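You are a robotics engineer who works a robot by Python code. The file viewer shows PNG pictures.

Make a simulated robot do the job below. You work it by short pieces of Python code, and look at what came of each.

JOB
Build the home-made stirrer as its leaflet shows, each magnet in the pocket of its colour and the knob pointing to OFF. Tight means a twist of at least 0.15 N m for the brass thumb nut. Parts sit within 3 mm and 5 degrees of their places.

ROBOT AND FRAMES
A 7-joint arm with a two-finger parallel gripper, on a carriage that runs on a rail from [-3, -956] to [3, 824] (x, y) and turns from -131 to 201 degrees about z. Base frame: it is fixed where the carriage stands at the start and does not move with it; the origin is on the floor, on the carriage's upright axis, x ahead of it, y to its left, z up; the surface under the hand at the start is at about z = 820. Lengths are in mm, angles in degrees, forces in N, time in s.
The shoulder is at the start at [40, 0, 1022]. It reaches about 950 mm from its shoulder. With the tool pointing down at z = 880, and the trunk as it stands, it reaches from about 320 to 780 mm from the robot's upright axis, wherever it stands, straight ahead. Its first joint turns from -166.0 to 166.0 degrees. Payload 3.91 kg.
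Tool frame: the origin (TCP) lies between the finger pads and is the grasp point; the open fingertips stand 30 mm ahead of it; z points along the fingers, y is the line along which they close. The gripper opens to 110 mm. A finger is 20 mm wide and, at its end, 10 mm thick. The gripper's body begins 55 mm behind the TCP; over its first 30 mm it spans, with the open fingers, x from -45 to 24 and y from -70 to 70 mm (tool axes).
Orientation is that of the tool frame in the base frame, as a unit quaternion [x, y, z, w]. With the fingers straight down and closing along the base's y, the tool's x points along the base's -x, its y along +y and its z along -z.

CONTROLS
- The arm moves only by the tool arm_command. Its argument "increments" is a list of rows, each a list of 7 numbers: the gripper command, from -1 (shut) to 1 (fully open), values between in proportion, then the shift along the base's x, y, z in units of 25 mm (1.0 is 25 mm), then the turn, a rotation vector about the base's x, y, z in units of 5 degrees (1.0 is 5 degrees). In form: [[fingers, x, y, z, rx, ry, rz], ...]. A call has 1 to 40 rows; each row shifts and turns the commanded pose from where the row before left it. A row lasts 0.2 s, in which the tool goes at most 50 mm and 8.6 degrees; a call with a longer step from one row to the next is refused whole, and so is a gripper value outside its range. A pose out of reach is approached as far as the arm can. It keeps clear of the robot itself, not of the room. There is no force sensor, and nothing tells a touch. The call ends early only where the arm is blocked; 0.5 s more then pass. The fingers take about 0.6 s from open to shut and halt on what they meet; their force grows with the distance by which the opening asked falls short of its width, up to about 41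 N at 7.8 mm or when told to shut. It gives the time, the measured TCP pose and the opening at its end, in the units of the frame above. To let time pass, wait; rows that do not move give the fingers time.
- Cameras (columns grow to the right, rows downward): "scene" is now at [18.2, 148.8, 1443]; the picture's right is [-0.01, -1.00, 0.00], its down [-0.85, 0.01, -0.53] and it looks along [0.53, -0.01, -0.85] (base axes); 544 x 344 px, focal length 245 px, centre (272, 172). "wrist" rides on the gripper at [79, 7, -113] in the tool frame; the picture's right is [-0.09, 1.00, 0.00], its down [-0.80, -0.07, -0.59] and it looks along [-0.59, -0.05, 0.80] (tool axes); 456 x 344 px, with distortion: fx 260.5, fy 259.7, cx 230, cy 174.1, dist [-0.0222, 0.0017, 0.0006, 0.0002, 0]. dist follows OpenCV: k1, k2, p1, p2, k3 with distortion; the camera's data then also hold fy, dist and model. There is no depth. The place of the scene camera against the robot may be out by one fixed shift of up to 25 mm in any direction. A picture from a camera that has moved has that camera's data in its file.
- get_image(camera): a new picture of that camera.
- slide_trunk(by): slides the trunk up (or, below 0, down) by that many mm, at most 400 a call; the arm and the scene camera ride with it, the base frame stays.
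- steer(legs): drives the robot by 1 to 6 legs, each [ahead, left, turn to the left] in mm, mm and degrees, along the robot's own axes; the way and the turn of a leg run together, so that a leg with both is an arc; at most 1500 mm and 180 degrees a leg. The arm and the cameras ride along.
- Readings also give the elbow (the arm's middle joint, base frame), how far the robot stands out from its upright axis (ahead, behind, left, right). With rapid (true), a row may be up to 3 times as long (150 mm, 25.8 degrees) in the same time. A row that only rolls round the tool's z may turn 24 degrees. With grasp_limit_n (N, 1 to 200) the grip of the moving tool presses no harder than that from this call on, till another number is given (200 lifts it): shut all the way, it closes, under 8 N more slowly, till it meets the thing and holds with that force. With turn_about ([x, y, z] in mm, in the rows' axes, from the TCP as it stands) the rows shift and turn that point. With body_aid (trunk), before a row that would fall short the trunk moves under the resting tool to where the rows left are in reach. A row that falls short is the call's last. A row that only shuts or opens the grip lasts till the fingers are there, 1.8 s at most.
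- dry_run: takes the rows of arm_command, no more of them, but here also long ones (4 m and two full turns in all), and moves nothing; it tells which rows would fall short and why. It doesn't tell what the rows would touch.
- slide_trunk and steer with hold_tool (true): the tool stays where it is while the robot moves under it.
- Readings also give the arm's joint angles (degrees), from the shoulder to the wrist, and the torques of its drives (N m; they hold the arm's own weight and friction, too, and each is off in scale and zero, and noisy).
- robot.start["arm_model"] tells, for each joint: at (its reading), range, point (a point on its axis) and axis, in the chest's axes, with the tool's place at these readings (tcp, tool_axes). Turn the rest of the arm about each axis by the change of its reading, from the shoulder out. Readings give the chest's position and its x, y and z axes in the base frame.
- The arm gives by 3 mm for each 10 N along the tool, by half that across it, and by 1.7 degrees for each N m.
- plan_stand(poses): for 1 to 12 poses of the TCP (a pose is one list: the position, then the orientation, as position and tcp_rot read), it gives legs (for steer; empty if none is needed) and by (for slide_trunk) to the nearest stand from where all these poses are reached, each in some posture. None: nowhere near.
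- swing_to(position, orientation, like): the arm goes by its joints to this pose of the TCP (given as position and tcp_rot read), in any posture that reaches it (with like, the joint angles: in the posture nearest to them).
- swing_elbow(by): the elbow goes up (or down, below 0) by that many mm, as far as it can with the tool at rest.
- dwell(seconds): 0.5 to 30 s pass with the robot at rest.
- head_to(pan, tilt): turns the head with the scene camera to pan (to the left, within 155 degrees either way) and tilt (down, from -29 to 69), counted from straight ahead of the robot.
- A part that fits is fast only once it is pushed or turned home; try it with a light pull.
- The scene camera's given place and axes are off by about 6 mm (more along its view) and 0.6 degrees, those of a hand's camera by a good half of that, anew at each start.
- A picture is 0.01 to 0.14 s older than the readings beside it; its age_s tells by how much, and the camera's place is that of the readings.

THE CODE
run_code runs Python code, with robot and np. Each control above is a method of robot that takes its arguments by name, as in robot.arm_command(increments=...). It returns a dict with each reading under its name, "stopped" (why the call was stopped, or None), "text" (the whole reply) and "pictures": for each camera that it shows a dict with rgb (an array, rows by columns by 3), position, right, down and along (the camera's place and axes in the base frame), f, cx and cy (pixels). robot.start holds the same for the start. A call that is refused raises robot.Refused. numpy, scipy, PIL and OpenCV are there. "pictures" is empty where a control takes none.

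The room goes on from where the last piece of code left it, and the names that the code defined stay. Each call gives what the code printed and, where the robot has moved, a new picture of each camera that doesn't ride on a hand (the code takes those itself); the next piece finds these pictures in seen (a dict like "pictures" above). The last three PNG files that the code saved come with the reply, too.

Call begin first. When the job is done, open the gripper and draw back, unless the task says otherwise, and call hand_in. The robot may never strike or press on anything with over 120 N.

Request:
begin()

```text
The code runs in /workdir/runs/start0.
time: 0.0
position: [443.2, -136.8, 1138.1]
tcp_rot: [0.0, 1.0, 0.0, 0.0]
opening: 110.0
joint angles: [26.9, 4.6, 8.7, 100.2, -0.7, 75.3, -18.1]
joint torques: [1.22, -11.25, 1.02, -8.16, -0.07, -0.02, 0.08]
elbow: [104.7, -27.2, 1399.6]
trunk travel left (down, up): [-467.0, 123.0]
robot x, y, heading: [4.7, 1.3, -0.1]
stands out: [492.0, 209.0, 1035.0, 1166.0]
chest position: [1.4, -0.2, 1021.2]
chest axes: [[1.0, 0.0, 0.0], [0.0, 1.0, 0.0], [0.0, 0.0, 1.0]]
head pan, tilt: [-0.8, 57.8]
at 0 s; pictures: scene
```

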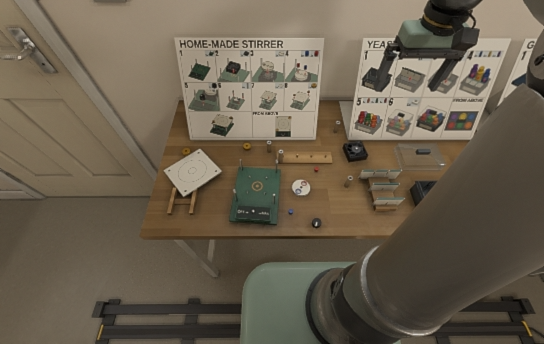

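```python
import pprint
for k,v in robot.start.items():
    if k!='pictures': print(k, ':', v)
from PIL import Image
r=robot.get_image(camera='wrist')
print(r['text'])
p=r['pictures']['wrist']
print({k:v for k,v in p.items() if k!='rgb'})
Image.fromarray(p['rgb']).resize((912,688),Image.LANCZOS).save('w.png')
p=robot.start['pictures']['scene']
print({k:v for k,v in p.items() if k!='rgb'})
Image.fromarray(p['rgb']).resize((1632,1032),Image.LANCZOS).save('s.png')
print([m for m in dir(robot)])
```

```text
stopped : None
text : time: 0.0
position: [443.2, -136.8, 1138.1]
tcp_rot: [0.0, 1.0, 0.0, 0.0]
opening: 110.0
joint angles: [26.9, 4.6, 8.7, 100.2, -0.7, 75.3, -18.1]
joint torques: [1.22, -11.25, 1.02, -8.16, -0.07, -0.02, 0.08]
elbow: [104.7, -27.2, 1399.6]
trunk travel left (down, up): [-467.0, 123.0]
robot x, y, heading: [4.7, 1.3, -0.1]
stands out: [492.0, 209.0, 1035.0, 1166.0]
chest position: [1.4, -0.2, 1021.2]
chest axes: [[1.0, 0.0, 0.0], [0.0, 1.0, 0.0], [0.0, 0.0, 1.0]]
head pan, tilt: [-0.8, 57.8]
time : 0.0
position : [443.2, -136.8, 1138.1]
tcp_rot : [0.0, 1.0, 0.0, 0.0]
opening : 110.0
joint angles : [26.9, 4.6, 8.7, 100.2, -0.7, 75.3, -18.1]
joint torques : [1.22, -11.25, 1.02, -8.16, -0.07, -0.02, 0.08]
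elbow : [104.7, -27.2, 1399.6]
trunk travel left (down, up) : [-467.0, 123.0]
robot x, y, heading : [4.7, 1.3, -0.1]
stands out : [492.0, 209.0, 1035.0, 1166.0]
chest position : [1.4, -0.2, 1021.2]
chest axes : [[1.0, 0.0, 0.0], [0.0, 1.0, 0.0], [0.0, 0.0, 1.0]]
head pan, tilt : [-0.8, 57.8]
arm_model : {'at': [26.92, 4.58, 8.67, 100.17, -0.71, 75.3, -18.09], 'range': [[-164.0, 164.0], [-84.0, 118.0], [-147.0, 147.0], [2.0, 147.0], [-164.0, 164.0], [-115.0, 115.0], [-172.0, 172.0]], 'point': [[40.0, 0.0, -160.0], [40.0, 0.0, 0.0], [48.1, -4.1, 113.6], [102.9, -25.5, 375.8], [217.8, -63.6, 383.1], [442.8, -137.1, 321.0], [442.8, -137.1, 251.0]], 'axis': [[0.0, 0.0, -1.0], [0.4528, 0.8916, 0.0], [0.0713, -0.0362, 0.9968], [0.3136, 0.9495, 0.0121], [0.9194, -0.3004, -0.2537], [0.3106, 0.9505, 0.0], [0.0001, 0.0, -1.0]], 'slides': [False, False, False, False, False, False, False], 'tcp': [442.9, -137.1, 116.0], 'tool_axes': [[-1.0, 0.0, -0.0001], [0.0, 1.0, 0.0], [0.0001, 0.0, -1.0]]}
taken
{'position': array([ 364.9, -130.8, 1250.9]), 'right': array([ 8.850e-02,  9.961e-01, -3.000e-04]), 'down': array([ 0.8019, -0.0711,  0.5933]), 'along': array([ 0.5908, -0.0528, -0.8051]), 'f': 260.5, 'cx': 230.0, 'cy': 174.1, 'fy': 259.7, 'dist': array([-0.0222,  0.0017,  0.0006,  0.0002,  0.    ]), 'model': 'radial', 'age_s': 0.078}
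{'position': array([  18.2,  148.8, 1443. ]), 'right': array([-0.0136, -0.9999,  0.    ]), 'down': array([-0.8457,  0.0115, -0.5335]), 'along': array([ 0.5334, -0.0073, -0.8458]), 'f': 244.7, 'cx': 272.0, 'cy': 172.0, 'age_s': 0.083}
['Refused', '__class__', '__delattr__', '__dict__', '__dir__', '__doc__', '__eq__', '__firstlineno__', '__format__', '__ge__', '__getattr__', '__getattribute__', '__getstate__', '__gt__', '__hash__', '__init__', '__init_subclass__', '__le__', '__lt__', '__module__', '__ne__', '__new__', '__reduce__', '__reduce_ex__', '__repr__', '__setattr__', '__sizeof__', '__static_attributes__', '__str__', '__subclasshook__', '__weakref__', '_answer', '_n', 'start']
at 0 s; pictures: w.png, s.png
```

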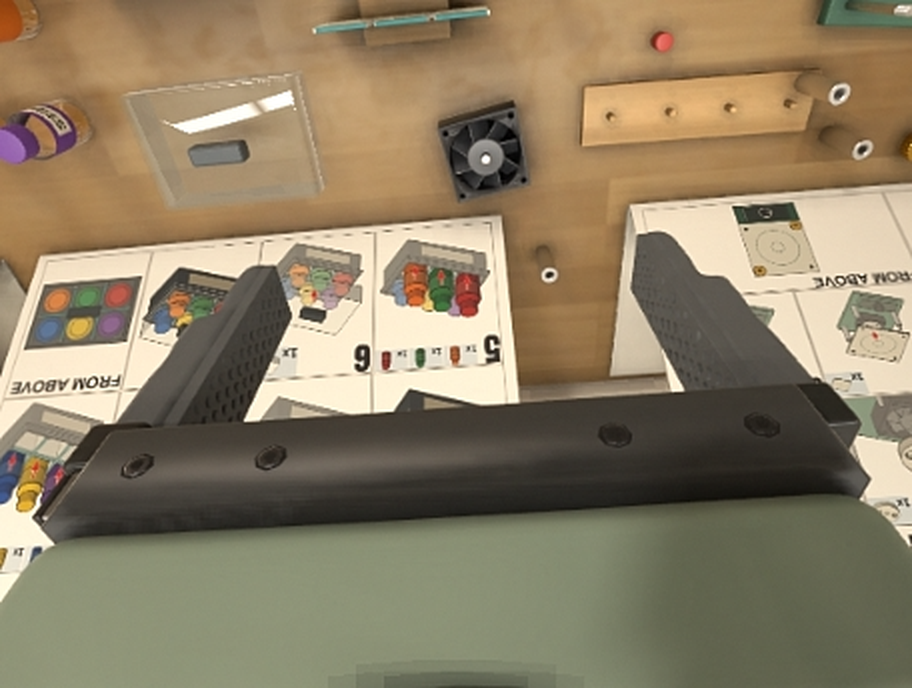

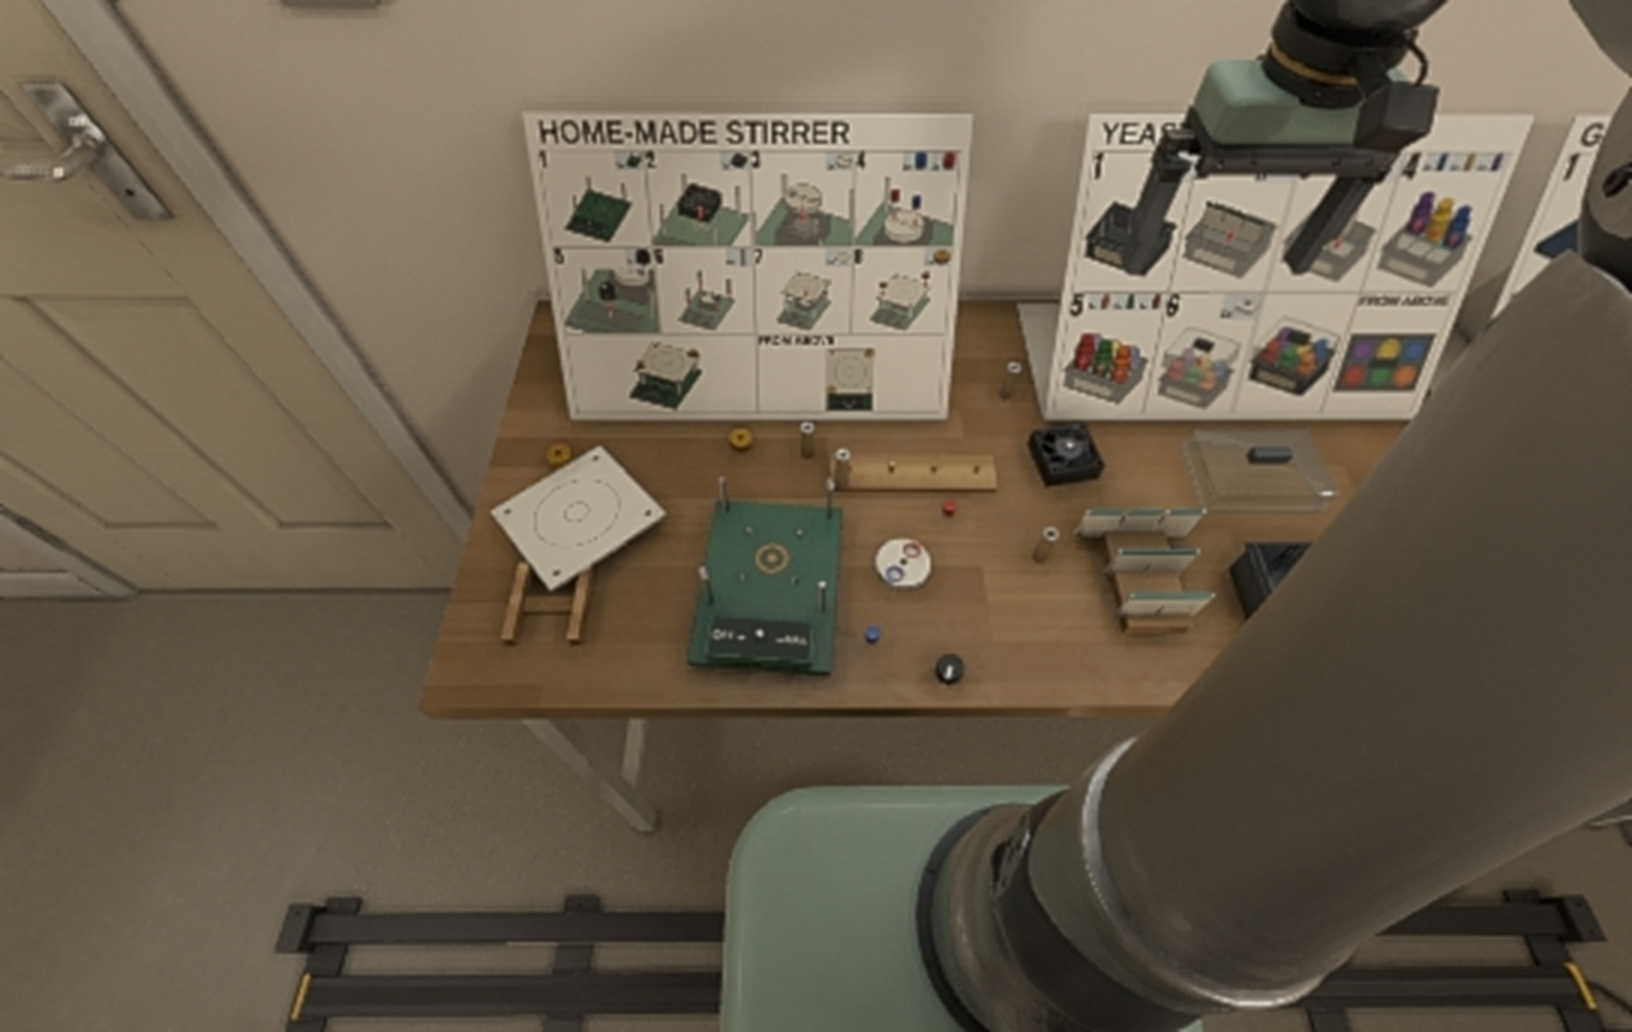

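```python
import cv2, time
from scipy.spatial.transform import Rotation as Rot
from PIL import Image, ImageDraw
def ray(p,u,v):
    if 'dist' in p:
        K=np.array([[p['f'],0,p['cx']],[0,p['fy'],p['cy']],[0,0,1.]])
        xy=cv2.undistortPoints(np.array([[[u,v]]],float),K,np.array(p['dist'],float))[0,0]
    else:
        xy=np.array([(u-p['cx'])/p['f'],(v-p['cy'])/p['f']])
    d=np.array(p['along'])+xy[0]*np.array(p['right'])+xy[1]*np.array(p['down'])
    return np.array(p['position'],float), d/np.linalg.norm(d)
def onz(p,u,v,z):
    o,d=ray(p,u,v); return o+d*(z-o[2])/d[2]
def proj(p,X):
    X=np.atleast_2d(np.array(X,float))-np.array(p['position'])
    c=np.stack([X@p['right'],X@p['down'],X@p['along']],1)
    x=c[:,0]/c[:,2]; y=c[:,1]/c[:,2]
    if 'dist' in p:
        k1,k2,p1,p2,k3=p['dist']; r2=x*x+y*y
        s=1+k1*r2+k2*r2*r2+k3*r2**3
        x,y=x*s+2*p1*x*y+p2*(r2+2*x*x), y*s+p1*(r2+2*y*y)+2*p2*x*y
    return np.stack([p['cx']+p['f']*x,p['cy']+p.get('fy',p['f'])*y],1)
S0=robot.start['pictures']['scene']
pts={'nut1':(558,455,828),'nut2':(741,439,828),'sp1':(808,455,820),'sp2':(843,485,820),'sp3':(1008,395,820),'sp4':(1040,559,820),'fan':(1067,447,845),'red':(950,508,826),'blue':(872,634,826),'knob':(950,668,830),'disc':(903,562,828),'base':(771,557,828),'plate':(578,513,850),
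'leafBL':(570,420,820),'leafBR':(947,420,820),'tableFL':(420,710,820),'tableB':(1000,298,820),'baseFL':(689,664,828),'baseFR':(831,672,828),'baseBR':(843,506,828),'baseBL':(714,501,828)}
for k,(u,v,z) in pts.items(): print(k,onz(S0,u/3,v/3,z).round(0))
print(ray(S0,525/3,113/3),ray(S0,972/3,115/3))
```

```text
nut1 [485. 412. 828.]
nut2 [504. 222. 828.]
sp1 [488. 151. 820.]
sp2 [448. 115. 820.]
sp3 [568. -74. 820.]
sp4 [359. -73. 820.]
fan [ 475. -114.  845.]
red [415.   9. 826.]
blue [281.  95. 826.]
knob [246.  29. 830.]
disc [353.  61. 828.]
base [360. 187. 828.]
plate [399. 372. 850.]
leafBL [539. 411. 820.]
leafBR [533.  -2. 820.]
tableFL [218. 487. 820.]
tableB [726. -88. 820.]
baseFL [254. 257. 828.]
baseFR [245. 133. 828.]
baseBR [417. 116. 828.]
baseBL [425. 246. 828.]
(array([  18.2,  148.8, 1443. ]), array([ 0.83060626,  0.31694664, -0.4578625 ])) (array([  18.2,  148.8, 1443. ]), array([ 0.8562665 , -0.19504093, -0.47829564]))
at 0 s; pictures: none, as the robot has not moved
```

```python
R0=Rot.from_quat([0,1,0,0])
def ori(yaw=0,tilt=0,roll=0):
    # tilt>0: fingers point forward (+x at yaw 0); yaw about base z
    return Rot.from_euler('z',yaw,degrees=True)*Rot.from_euler('y',-tilt,degrees=True)*Rot.from_euler('x',roll,degrees=True)*R0
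class St: pass
st=St(); st.r=robot.start; st.g=1.0
st.cp=np.array(robot.start['position'],float); st.cR=Rot.from_quat(robot.start['tcp_rot'])
def upd(r):
    st.r=r
    return r
def pos(): return np.array(st.r['position'],float)
def rot(): return Rot.from_quat(st.r['tcp_rot'])
def gval(mm): return float(np.clip(mm/55.-1,-1,1))
def rows_to(p0,R_0,p,R,g,step=35,astep=7):
    d=np.array(p,float)-p0; rv=(R*R_0.inv()).as_rotvec(degrees=True)
    n=int(max(1,np.ceil(np.linalg.norm(d)/step),np.ceil(np.linalg.norm(rv)/astep)))
    return [[g,*(d/n/25),*(rv/n/5)] for _ in range(n)]
def status():
    r=st.r
    e=(rot()*R0.inv()).as_euler('xyz',degrees=True)
    print('t',r['time'],'pos',r['position'],'rpy',e.round(2),'open',r['opening'],'stop',r['stopped'],'q',r['joint angles'])
def move(p=None,R=None,g=None,step=35,astep=7,quiet=False,**kw):
    if g is not None: st.g=gval(g)
    p=st.cp if p is None else np.array(p,float); R=st.cR if R is None else R
    rows=rows_to(st.cp,st.cR,p,R,st.g,step,astep)
    for i in range(0,len(rows),40):
        r=upd(robot.arm_command(increments=[[float(x) for x in a] for a in rows[i:i+40]],**kw))
        if r['stopped']:
            print('STOPPED',r['text']); st.cp=pos(); st.cR=rot(); return r
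    st.cp=p.copy(); st.cR=R
    if not quiet: status()
    return r
def dry(p,R):
    rows=rows_to(st.cp,st.cR,p,R,st.g,step=100,astep=20)
    print(robot.dry_run(increments=[[float(x) for x in a] for a in rows])['text'])
PIC={}
def snap(name=None,scale=2,flip=True,cam='wrist',save=True):
    p=robot.get_image(camera=cam)['pictures'][cam]
    p=dict(p); p['tcp']=pos(); p['R']=rot()
    if name:
        PIC[name]=p
        if save:
            im=Image.fromarray(p['rgb'])
            im=im.resize((im.width*scale,im.height*scale),Image.LANCZOS)
            if flip and cam=='wrist': im=im.rotate(180)
            im.save(name+'.png')
    return p
CAMT=np.array([79,7,-113.])
def tcp_for_cam(c,R): return np.array(c,float)-R.apply(CAMT)
R=ori(0,36)
tg=np.array([620,205,945.]); n=np.array([-0.83,0,0.56])
P=tcp_for_cam(tg+330*n,R); print(P)
dry(P,R)
move(P,R)
snap('L0',3)
print(st.r['text'])
```

```text
[ 476.43207606  198.         1084.81611457]
every row is in reach
t 2.5 pos [473.2, 197.9, 1086.1] rpy [  0.22 -35.75  -0.31] open 110.0 stop None q [5.8, 0.6, 38.3, 120.1, -35.5, 33.2, 58.2]
time: 2.5
position: [473.2, 197.9, 1086.1]
tcp_rot: [0.002, 0.952, 0.001, 0.307]
opening: 110.0
joint angles: [5.8, 0.6, 38.3, 120.1, -35.5, 33.2, 58.2]
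joint torques: [1.3, -8.68, 0.71, -7.97, -0.32, -0.51, 0.06]
elbow: [75.2, 18.9, 1399.9]
joints allow a turn about the tool's z of: [110.0, -230.0]
trunk travel left (down, up): [-467.0, 123.0]
robot x, y, heading: [4.7, 1.3, -0.1]
stands out: [499.0, 209.0, 1035.0, 1166.0]
chest position: [1.5, -0.3, 1021.2]
chest axes: [[1.0, 0.0, -0.0001], [0.0, 1.0, 0.0001], [0.0001, -0.0001, 1.0]]
head pan, tilt: [-0.8, 57.8]
at 2 s; pictures: scene, L0.png
```

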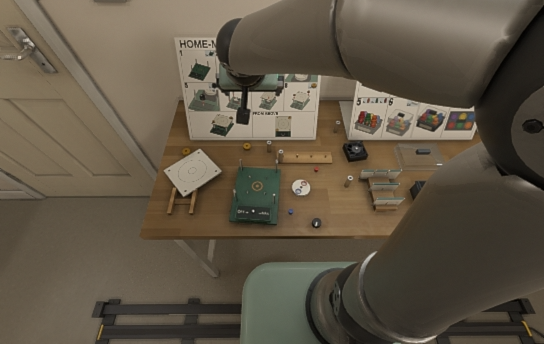

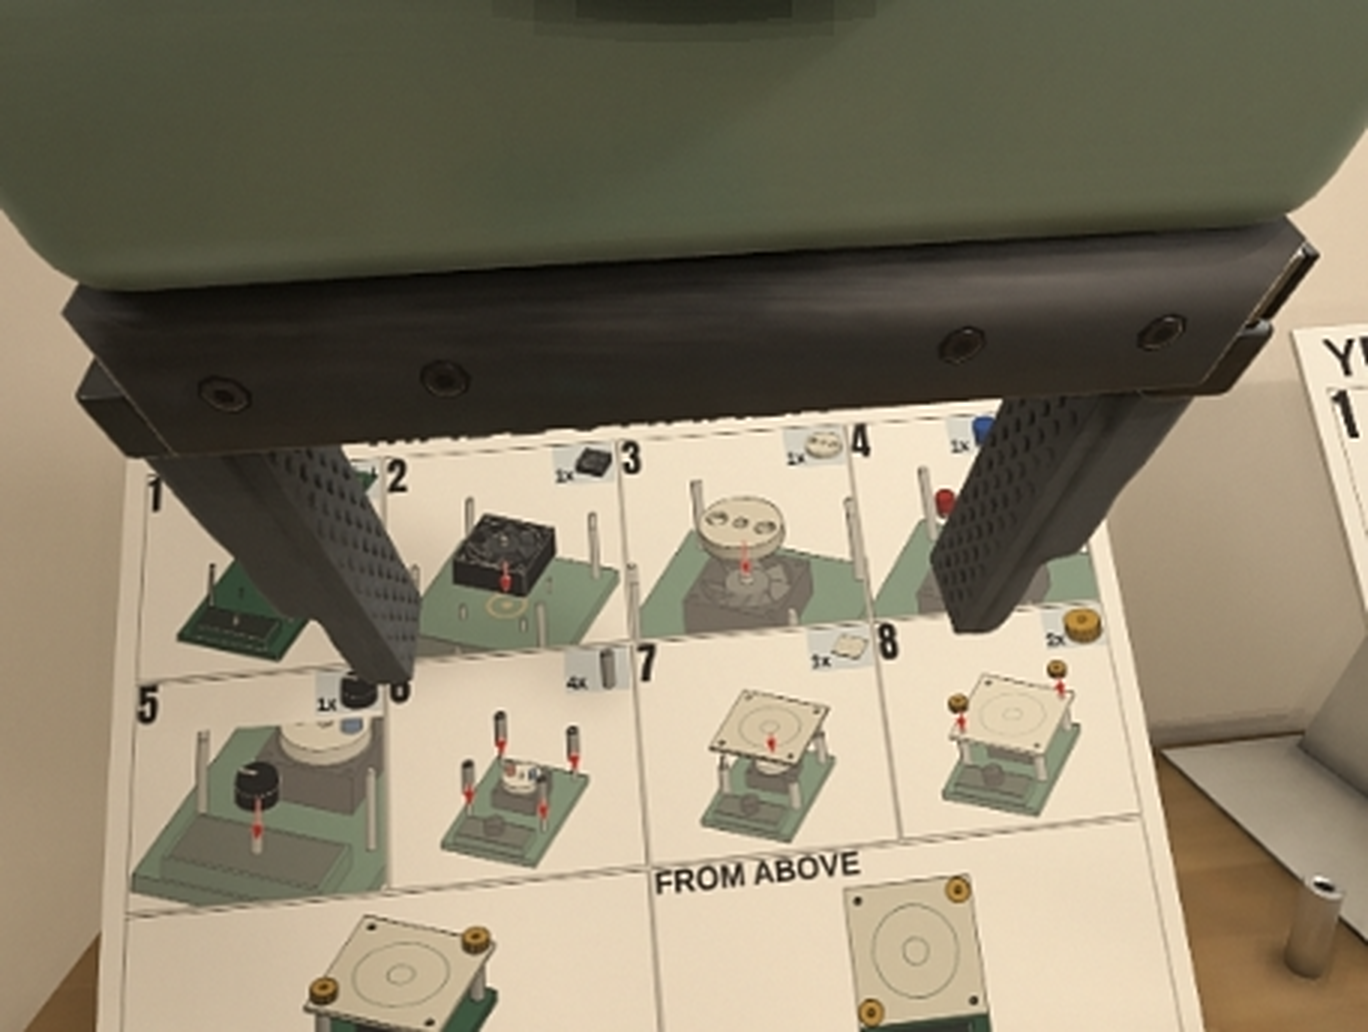

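```python
def tri(obs):
    A=np.zeros((3,3)); b=np.zeros(3); rs=[]
    for p,u,v in obs:
        o,d=ray(p,u,v); M=np.eye(3)-np.outer(d,d); A+=M; b+=M@o; rs.append((o,M))
    X=np.linalg.solve(A,b)
    return X, [round(float(np.linalg.norm(M@(X-o))),2) for o,M in rs]
def unf(u,v,s=3): # from flipped, scaled picture to raw pixel
    return 455-((u+.5)/s-.5), 343-((v+.5)/s-.5)
L0=PIC['L0']
for a,b in [((648,867),(757,333)),((635,642),(755,247)),((619,440),(751,151)),((128,916),(566,334)),((1138,816),(951,333))]:
    print(tri([(L0,*unf(*a)),(S0,b[0]/3-.33,b[1]/3-.33)]))
r=upd(robot.dwell(seconds=0.5)); status()
```

```text
(array([631.75170265, 209.14179908, 863.70841603]), [4.71, 4.71])
(array([597.90318208, 203.38925931, 999.46218458]), [4.88, 4.88])
(array([ 643.78299474,  203.83509495, 1064.57105319]), [4.84, 4.84])
(array([568.16073454, 391.3791563 , 923.23337677]), [2.7, 2.7])
(array([603.52882319,  -1.86162209, 888.65136159]), [4.86, 4.86])
t 3.0 pos [473.1, 197.6, 1086.1] rpy [  0.22 -35.75  -0.31] open 110.0 stop None q [5.9, 0.5, 38.2, 120.1, -35.3, 33.1, 57.9]
at 3 s; pictures: scene
```

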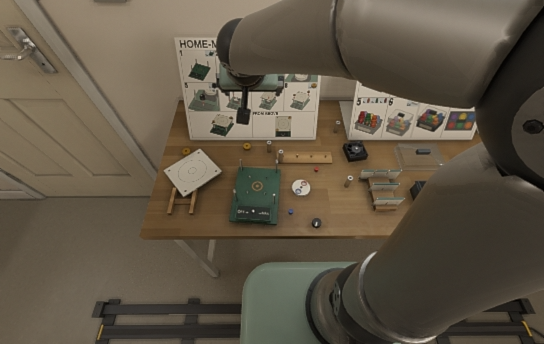

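```python
move(P+[0,-100,-30],R); snap('L1',3)
move(P+[0,100,-30],R); snap('L2',3)
```

```text
t 4.1 pos [475.5, 96.7, 1056.7] rpy [  0.58 -35.75  -0.31] open 110.0 stop None q [11.6, -3.7, 27.6, 129.1, -21.8, 20.9, 34.8]
t 5.7 pos [473.3, 297.4, 1056.2] rpy [  0.22 -35.75  -0.31] open 110.0 stop None q [-5.4, 14.4, 43.5, 112.0, -54.7, 44.0, 82.7]
at 6 s; pictures: scene, L1.png, L2.png
```

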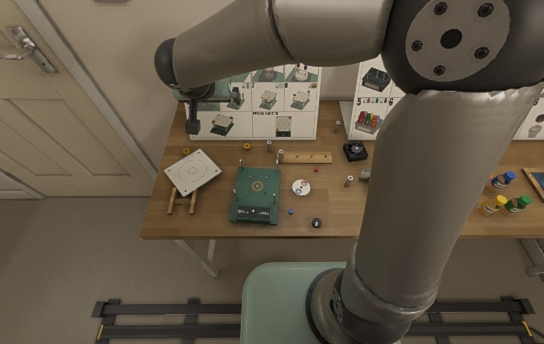

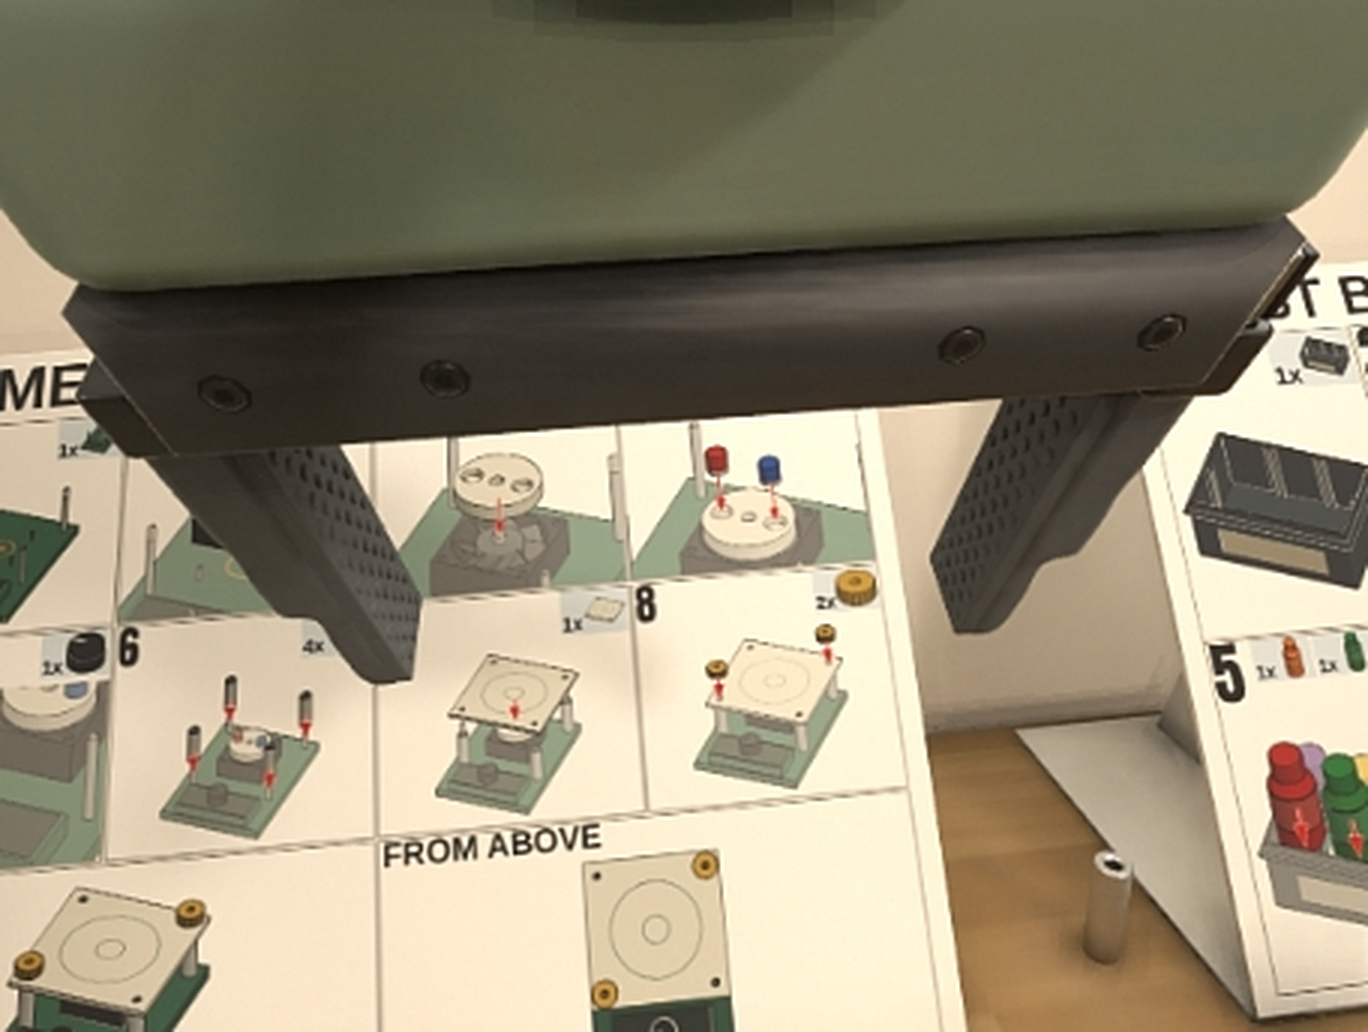

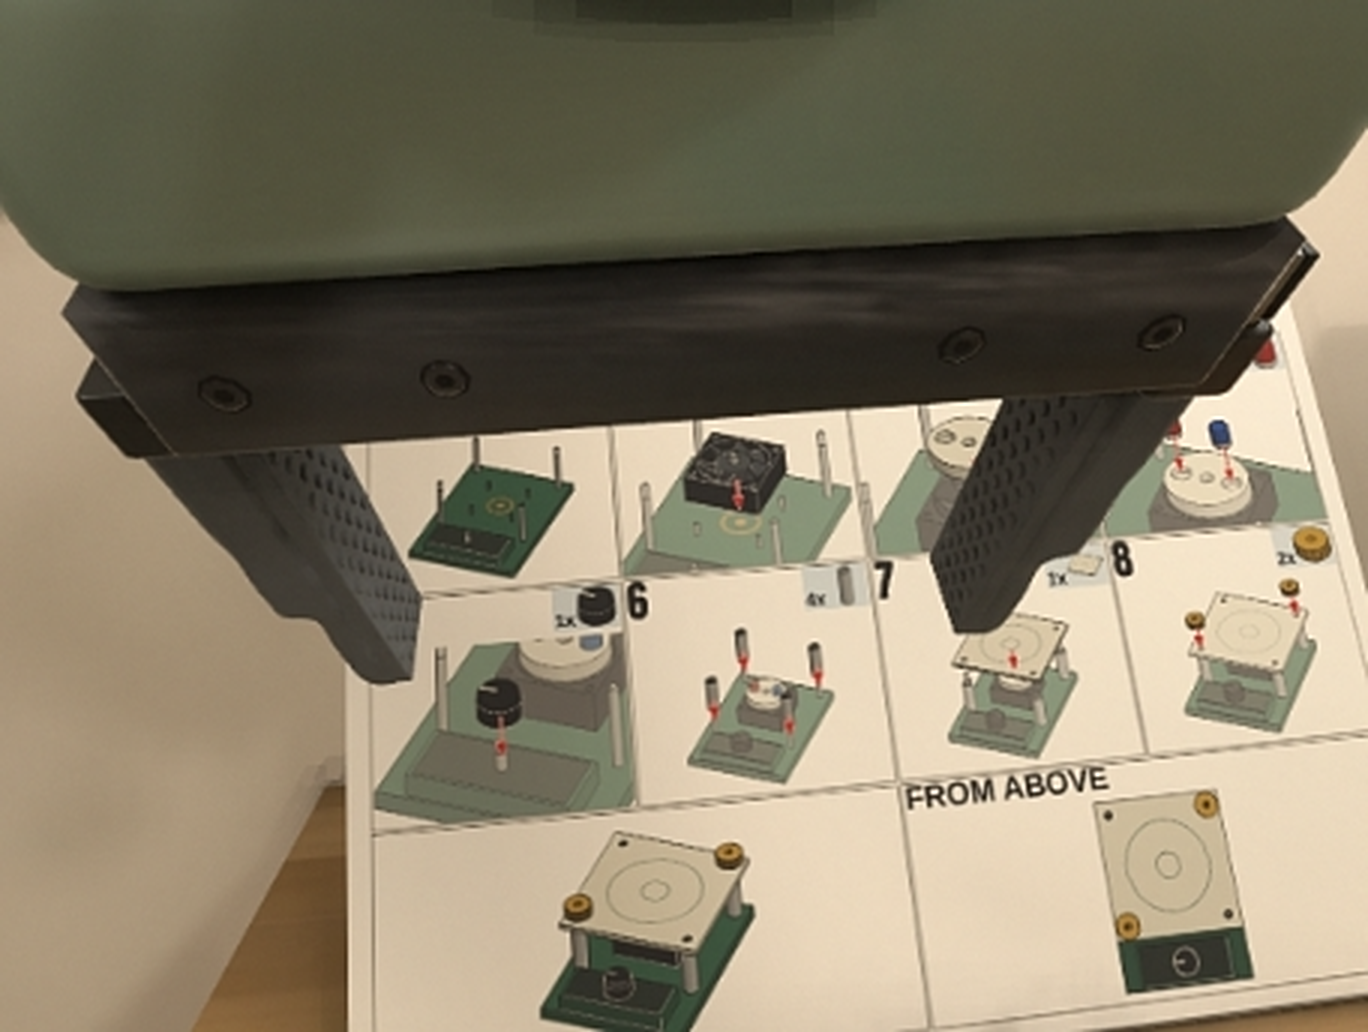

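```python
L1,L2=PIC['L1'],PIC['L2']
XX=[]
for a,b,c in [((648,867),(378,836),(898,781)),((900,838),(647,811),(1145,752)),((741,523),None,None),((916,951),(656,929),(1168,865)),((402,973),(110,948),(655,889)),((742,521),(498,481),(969,442))]:
    if b is None: continue
    X,e=tri([(L0,*unf(*a)),(L1,*unf(*b)),(L2,*unf(*c))]); print(X.round(1),e); XX.append(X)
XX=np.array(XX); c=XX.mean(0); nn=np.linalg.svd(XX-c)[2][2]; nn*=np.sign(nn[2]); print(c,nn,(XX-c)@nn)
LC,LN=c,nn
```

```text
[592.3 209.3 904.5] [1.05, 0.28, 0.85]
[592.4 108.7 905.5] [1.3, 0.87, 0.5]
[571.  108.6 869.6] [1.28, 0.39, 0.9]
[577.5 305.9 878.4] [1.21, 0.64, 0.6]
[ 658.4  159.  1020.9] [2.0, 0.97, 1.09]
[598.3170562  178.29759833 915.78592796] [-0.86724043  0.00502687  0.49786421] [-0.23865162 -0.37245058  0.38515672  0.08646733  0.13947814]
at 6 s; pictures: none, as the robot has not moved
```

```python
LU=np.cross(LN,[0,-1,0]); LU*=np.sign(LU[2]); LU/=np.linalg.norm(LU); LRt=np.cross(LU,LN)
print(LU,LRt)
def rectify(p,c,ex,ey,w,h,ppm):
    us=(np.arange(int(w*ppm))+.5)/ppm-w/2; vs=(np.arange(int(h*ppm))+.5)/ppm-h/2
    U,V=np.meshgrid(us,vs)
    X=np.array(c,float)+U.reshape(-1,1)*np.array(ex)+V.reshape(-1,1)*np.array(ey)
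    uv=proj(p,X).astype(np.float32)
    return cv2.remap(p['rgb'],uv[:,0].reshape(U.shape),uv[:,1].reshape(U.shape),cv2.INTER_CUBIC)
def leafview(y,s,name):
    tg=LC+LU*s; tg[1]=y
    R=ori(0,43)
    move(tcp_for_cam(tg+205*LN,R),R,quiet=True)
    p=snap(name,save=False)
    return rectify(p,tg,LRt,-LU,110,100,6)
ims=[leafview(y,118,'Lr1_%d'%y) for y in (360,260,160,58)]
Image.fromarray(np.vstack([np.hstack(ims[:2]),np.hstack(ims[2:])])).save('row1.png')
ims=[leafview(y,32,'Lr2_%d'%y) for y in (58,160,260,360)][::-1]
Image.fromarray(np.vstack([np.hstack(ims[:2]),np.hstack(ims[2:])])).save('row2.png')
status()
```

```text
[0.4978705  0.         0.86725139] [-0.00435956 -0.99998737  0.00250273]
t 14.5 pos [569.4, 355.3, 1019.8] rpy [ -0.29 -43.07   0.12] open 110.0 stop None q [-18.2, 31.2, 33.0, 96.8, -73.2, 46.0, 92.7]
at 14 s; pictures: scene, row1.png, row2.png
```

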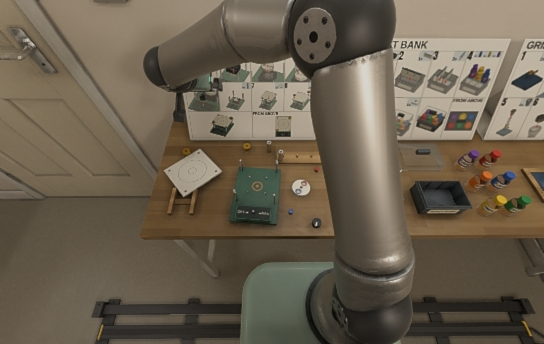

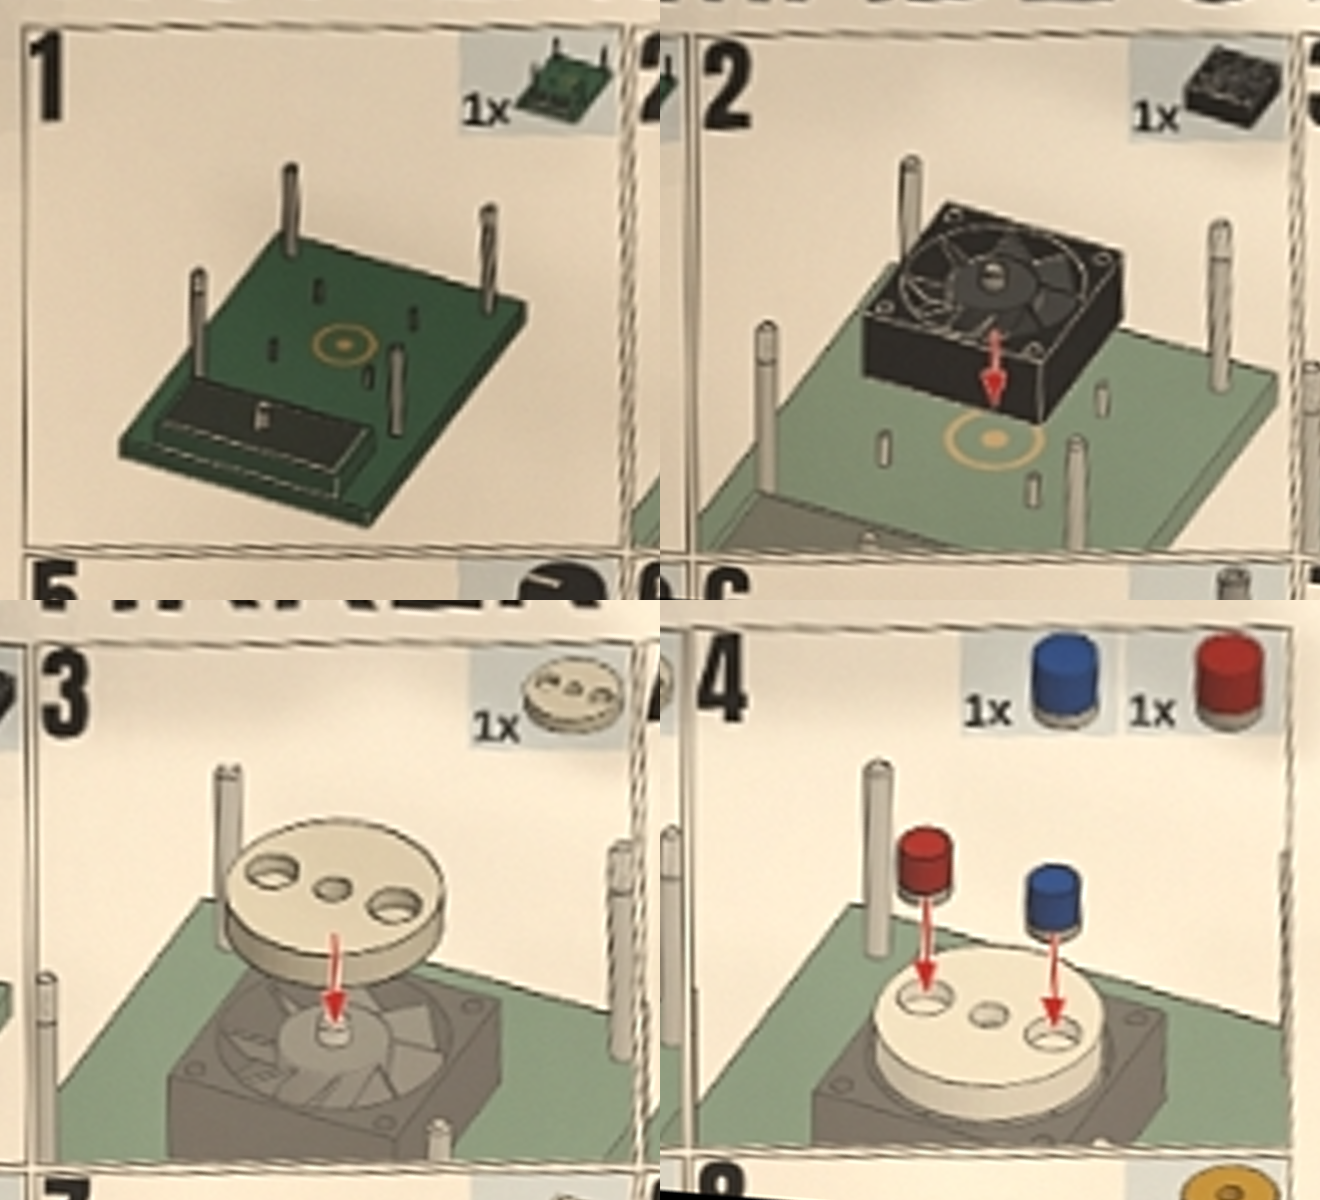

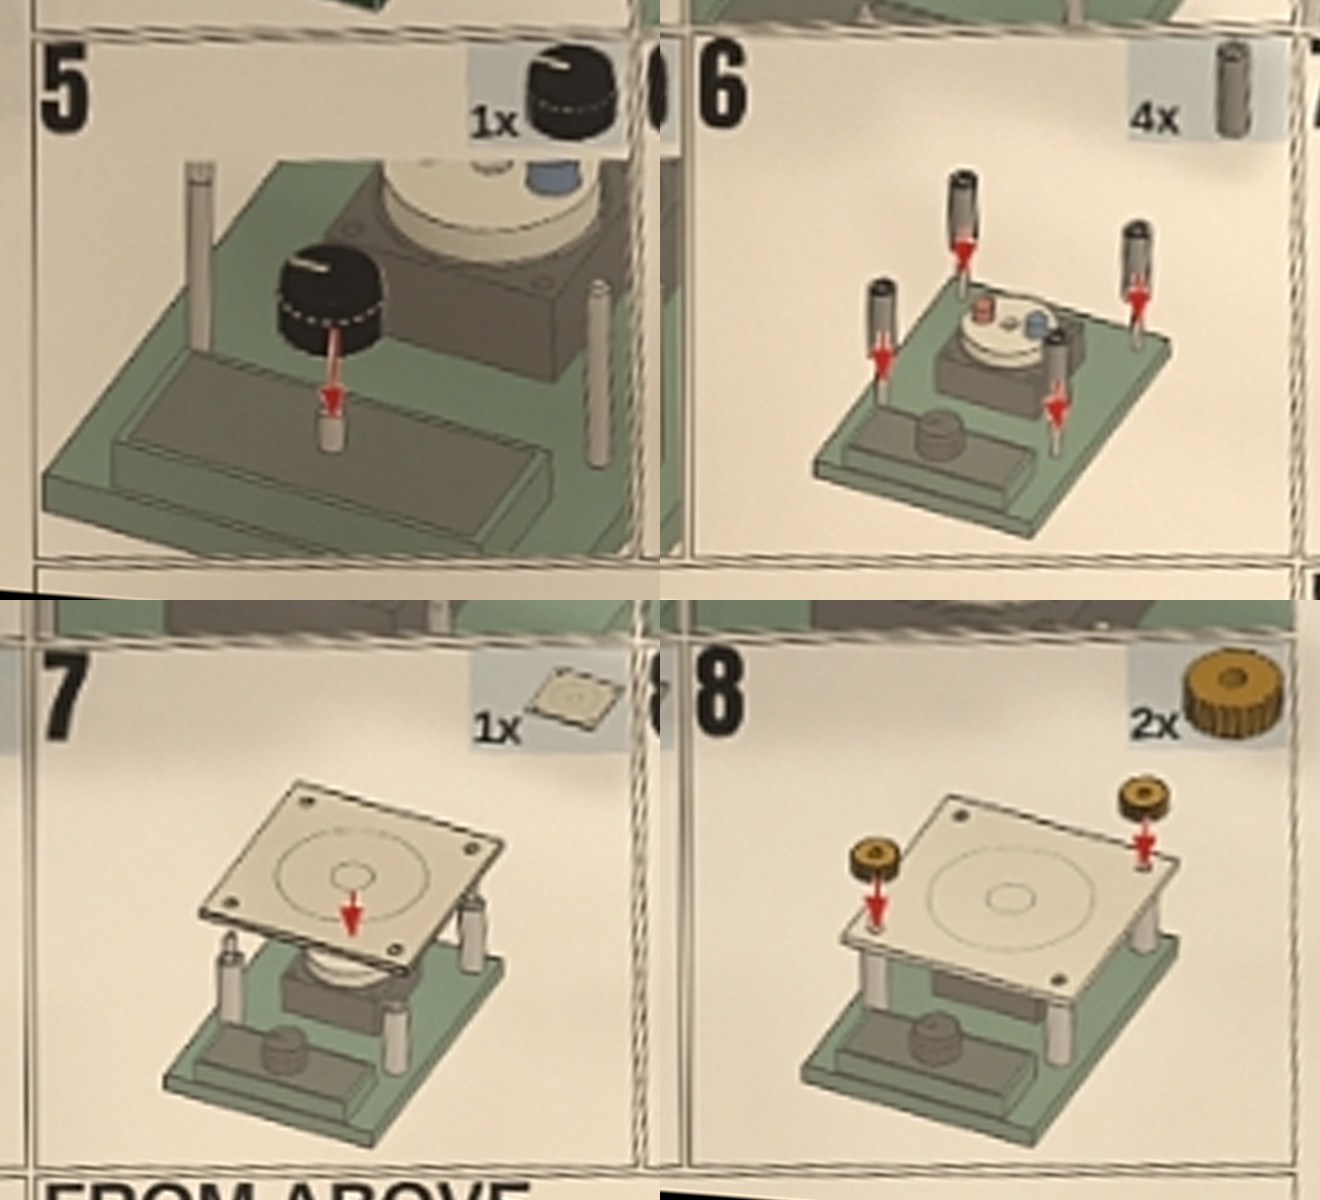

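```python
def leafview2(y,s,name):
    tg=LC+LU*s; tg[1]=y
    R=ori(0,25)
    dirn=np.array([-np.sin(np.radians(44)),0,np.cos(np.radians(44))])
    move(tcp_for_cam(tg+225*dirn,R),R,quiet=False)
    p=snap(name,save=False)
    return rectify(p,tg,LRt,-LU,120,100,6)
move(st.cp+[-30,0,0],quiet=True)
ims=[leafview2(y,-56,'Lr3_%d'%y) for y in (305,108)]
Image.fromarray(np.hstack(ims)).save('row3.png')
move([450,150,1080],ori(0,0))
snap('T0',3)
```

```text
t 16.1 pos [532.5, 301.7, 958.0] rpy [  0.12 -24.96  -0.03] open 110.0 stop None q [-6.3, 32.1, 40.0, 103.0, -55.4, 43.9, 77.3]
t 17.7 pos [529.8, 102.5, 958.8] rpy [  0.25 -25.07  -0.05] open 110.0 stop None q [23.5, 20.3, 43.7, 120.4, -47.8, 27.6, 55.1]
t 19.2 pos [447.7, 150.2, 1081.2] rpy [ 0.23 -0.12  0.23] open 110.0 stop None q [34.0, 14.4, 63.0, 105.4, -13.7, 68.3, 33.1]
at 19 s; pictures: scene, row3.png, T0.png
```

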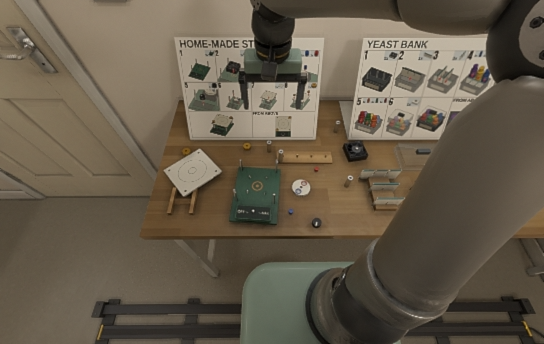

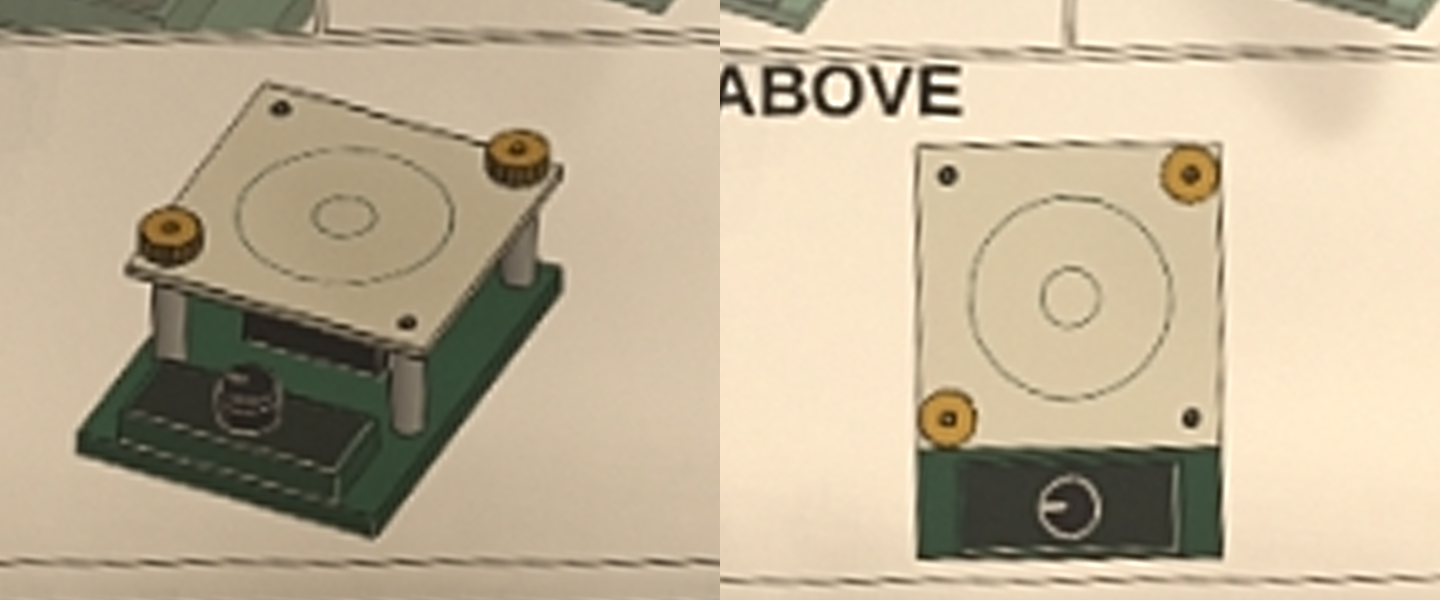

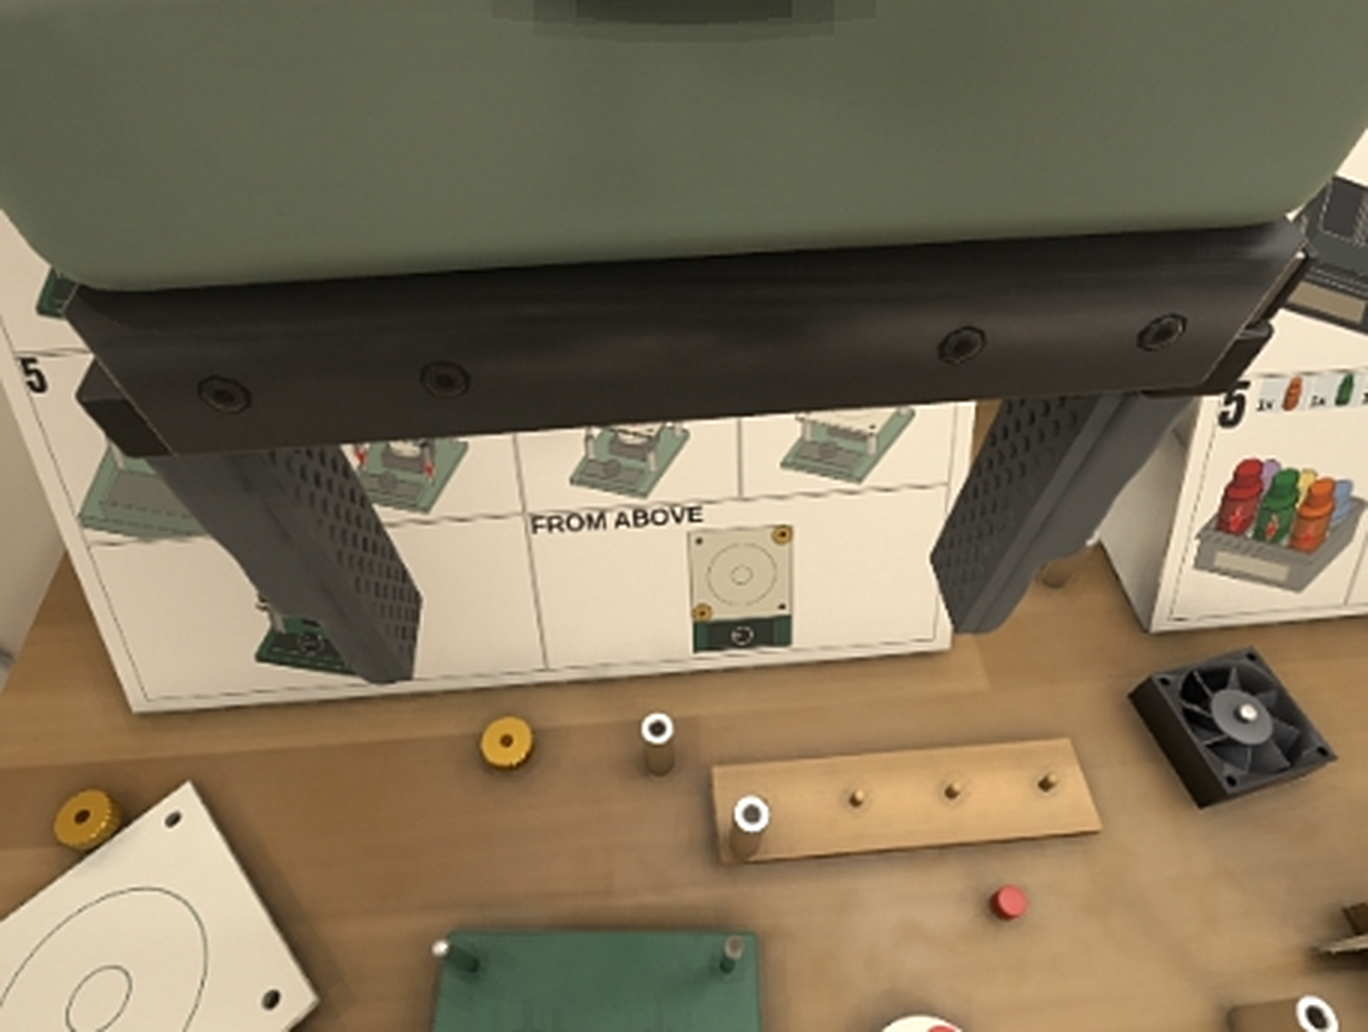

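```python
R=ori(0,-20)
for nm,P in [('A1',[400,360,1000]),('A2',[370,190,1000]),('A3',[380,20,1000])]:
    dry(P,R)
    move(P,R); snap(nm,3)
```

```text
every row is in reach
t 21.0 pos [399.6, 360.4, 998.8] rpy [ 0.04 20.04  0.24] open 110.0 stop None q [-4.5, 42.0, 55.3, 87.9, -17.5, 78.4, 60.6]
every row is in reach
t 22.4 pos [370.5, 189.3, 1000.2] rpy [ 0.26 19.92  0.16] open 110.0 stop None q [25.4, 26.5, 63.1, 112.5, -11.7, 71.5, 43.5]
every row is in reach
t 23.9 pos [381.3, 19.8, 1001.2] rpy [ 0.28 19.92  0.28] open 110.0 stop None q [51.6, 20.1, 63.3, 118.1, -13.8, 73.2, 19.5]
at 24 s; pictures: scene, A1.png, A2.png, A3.png
```

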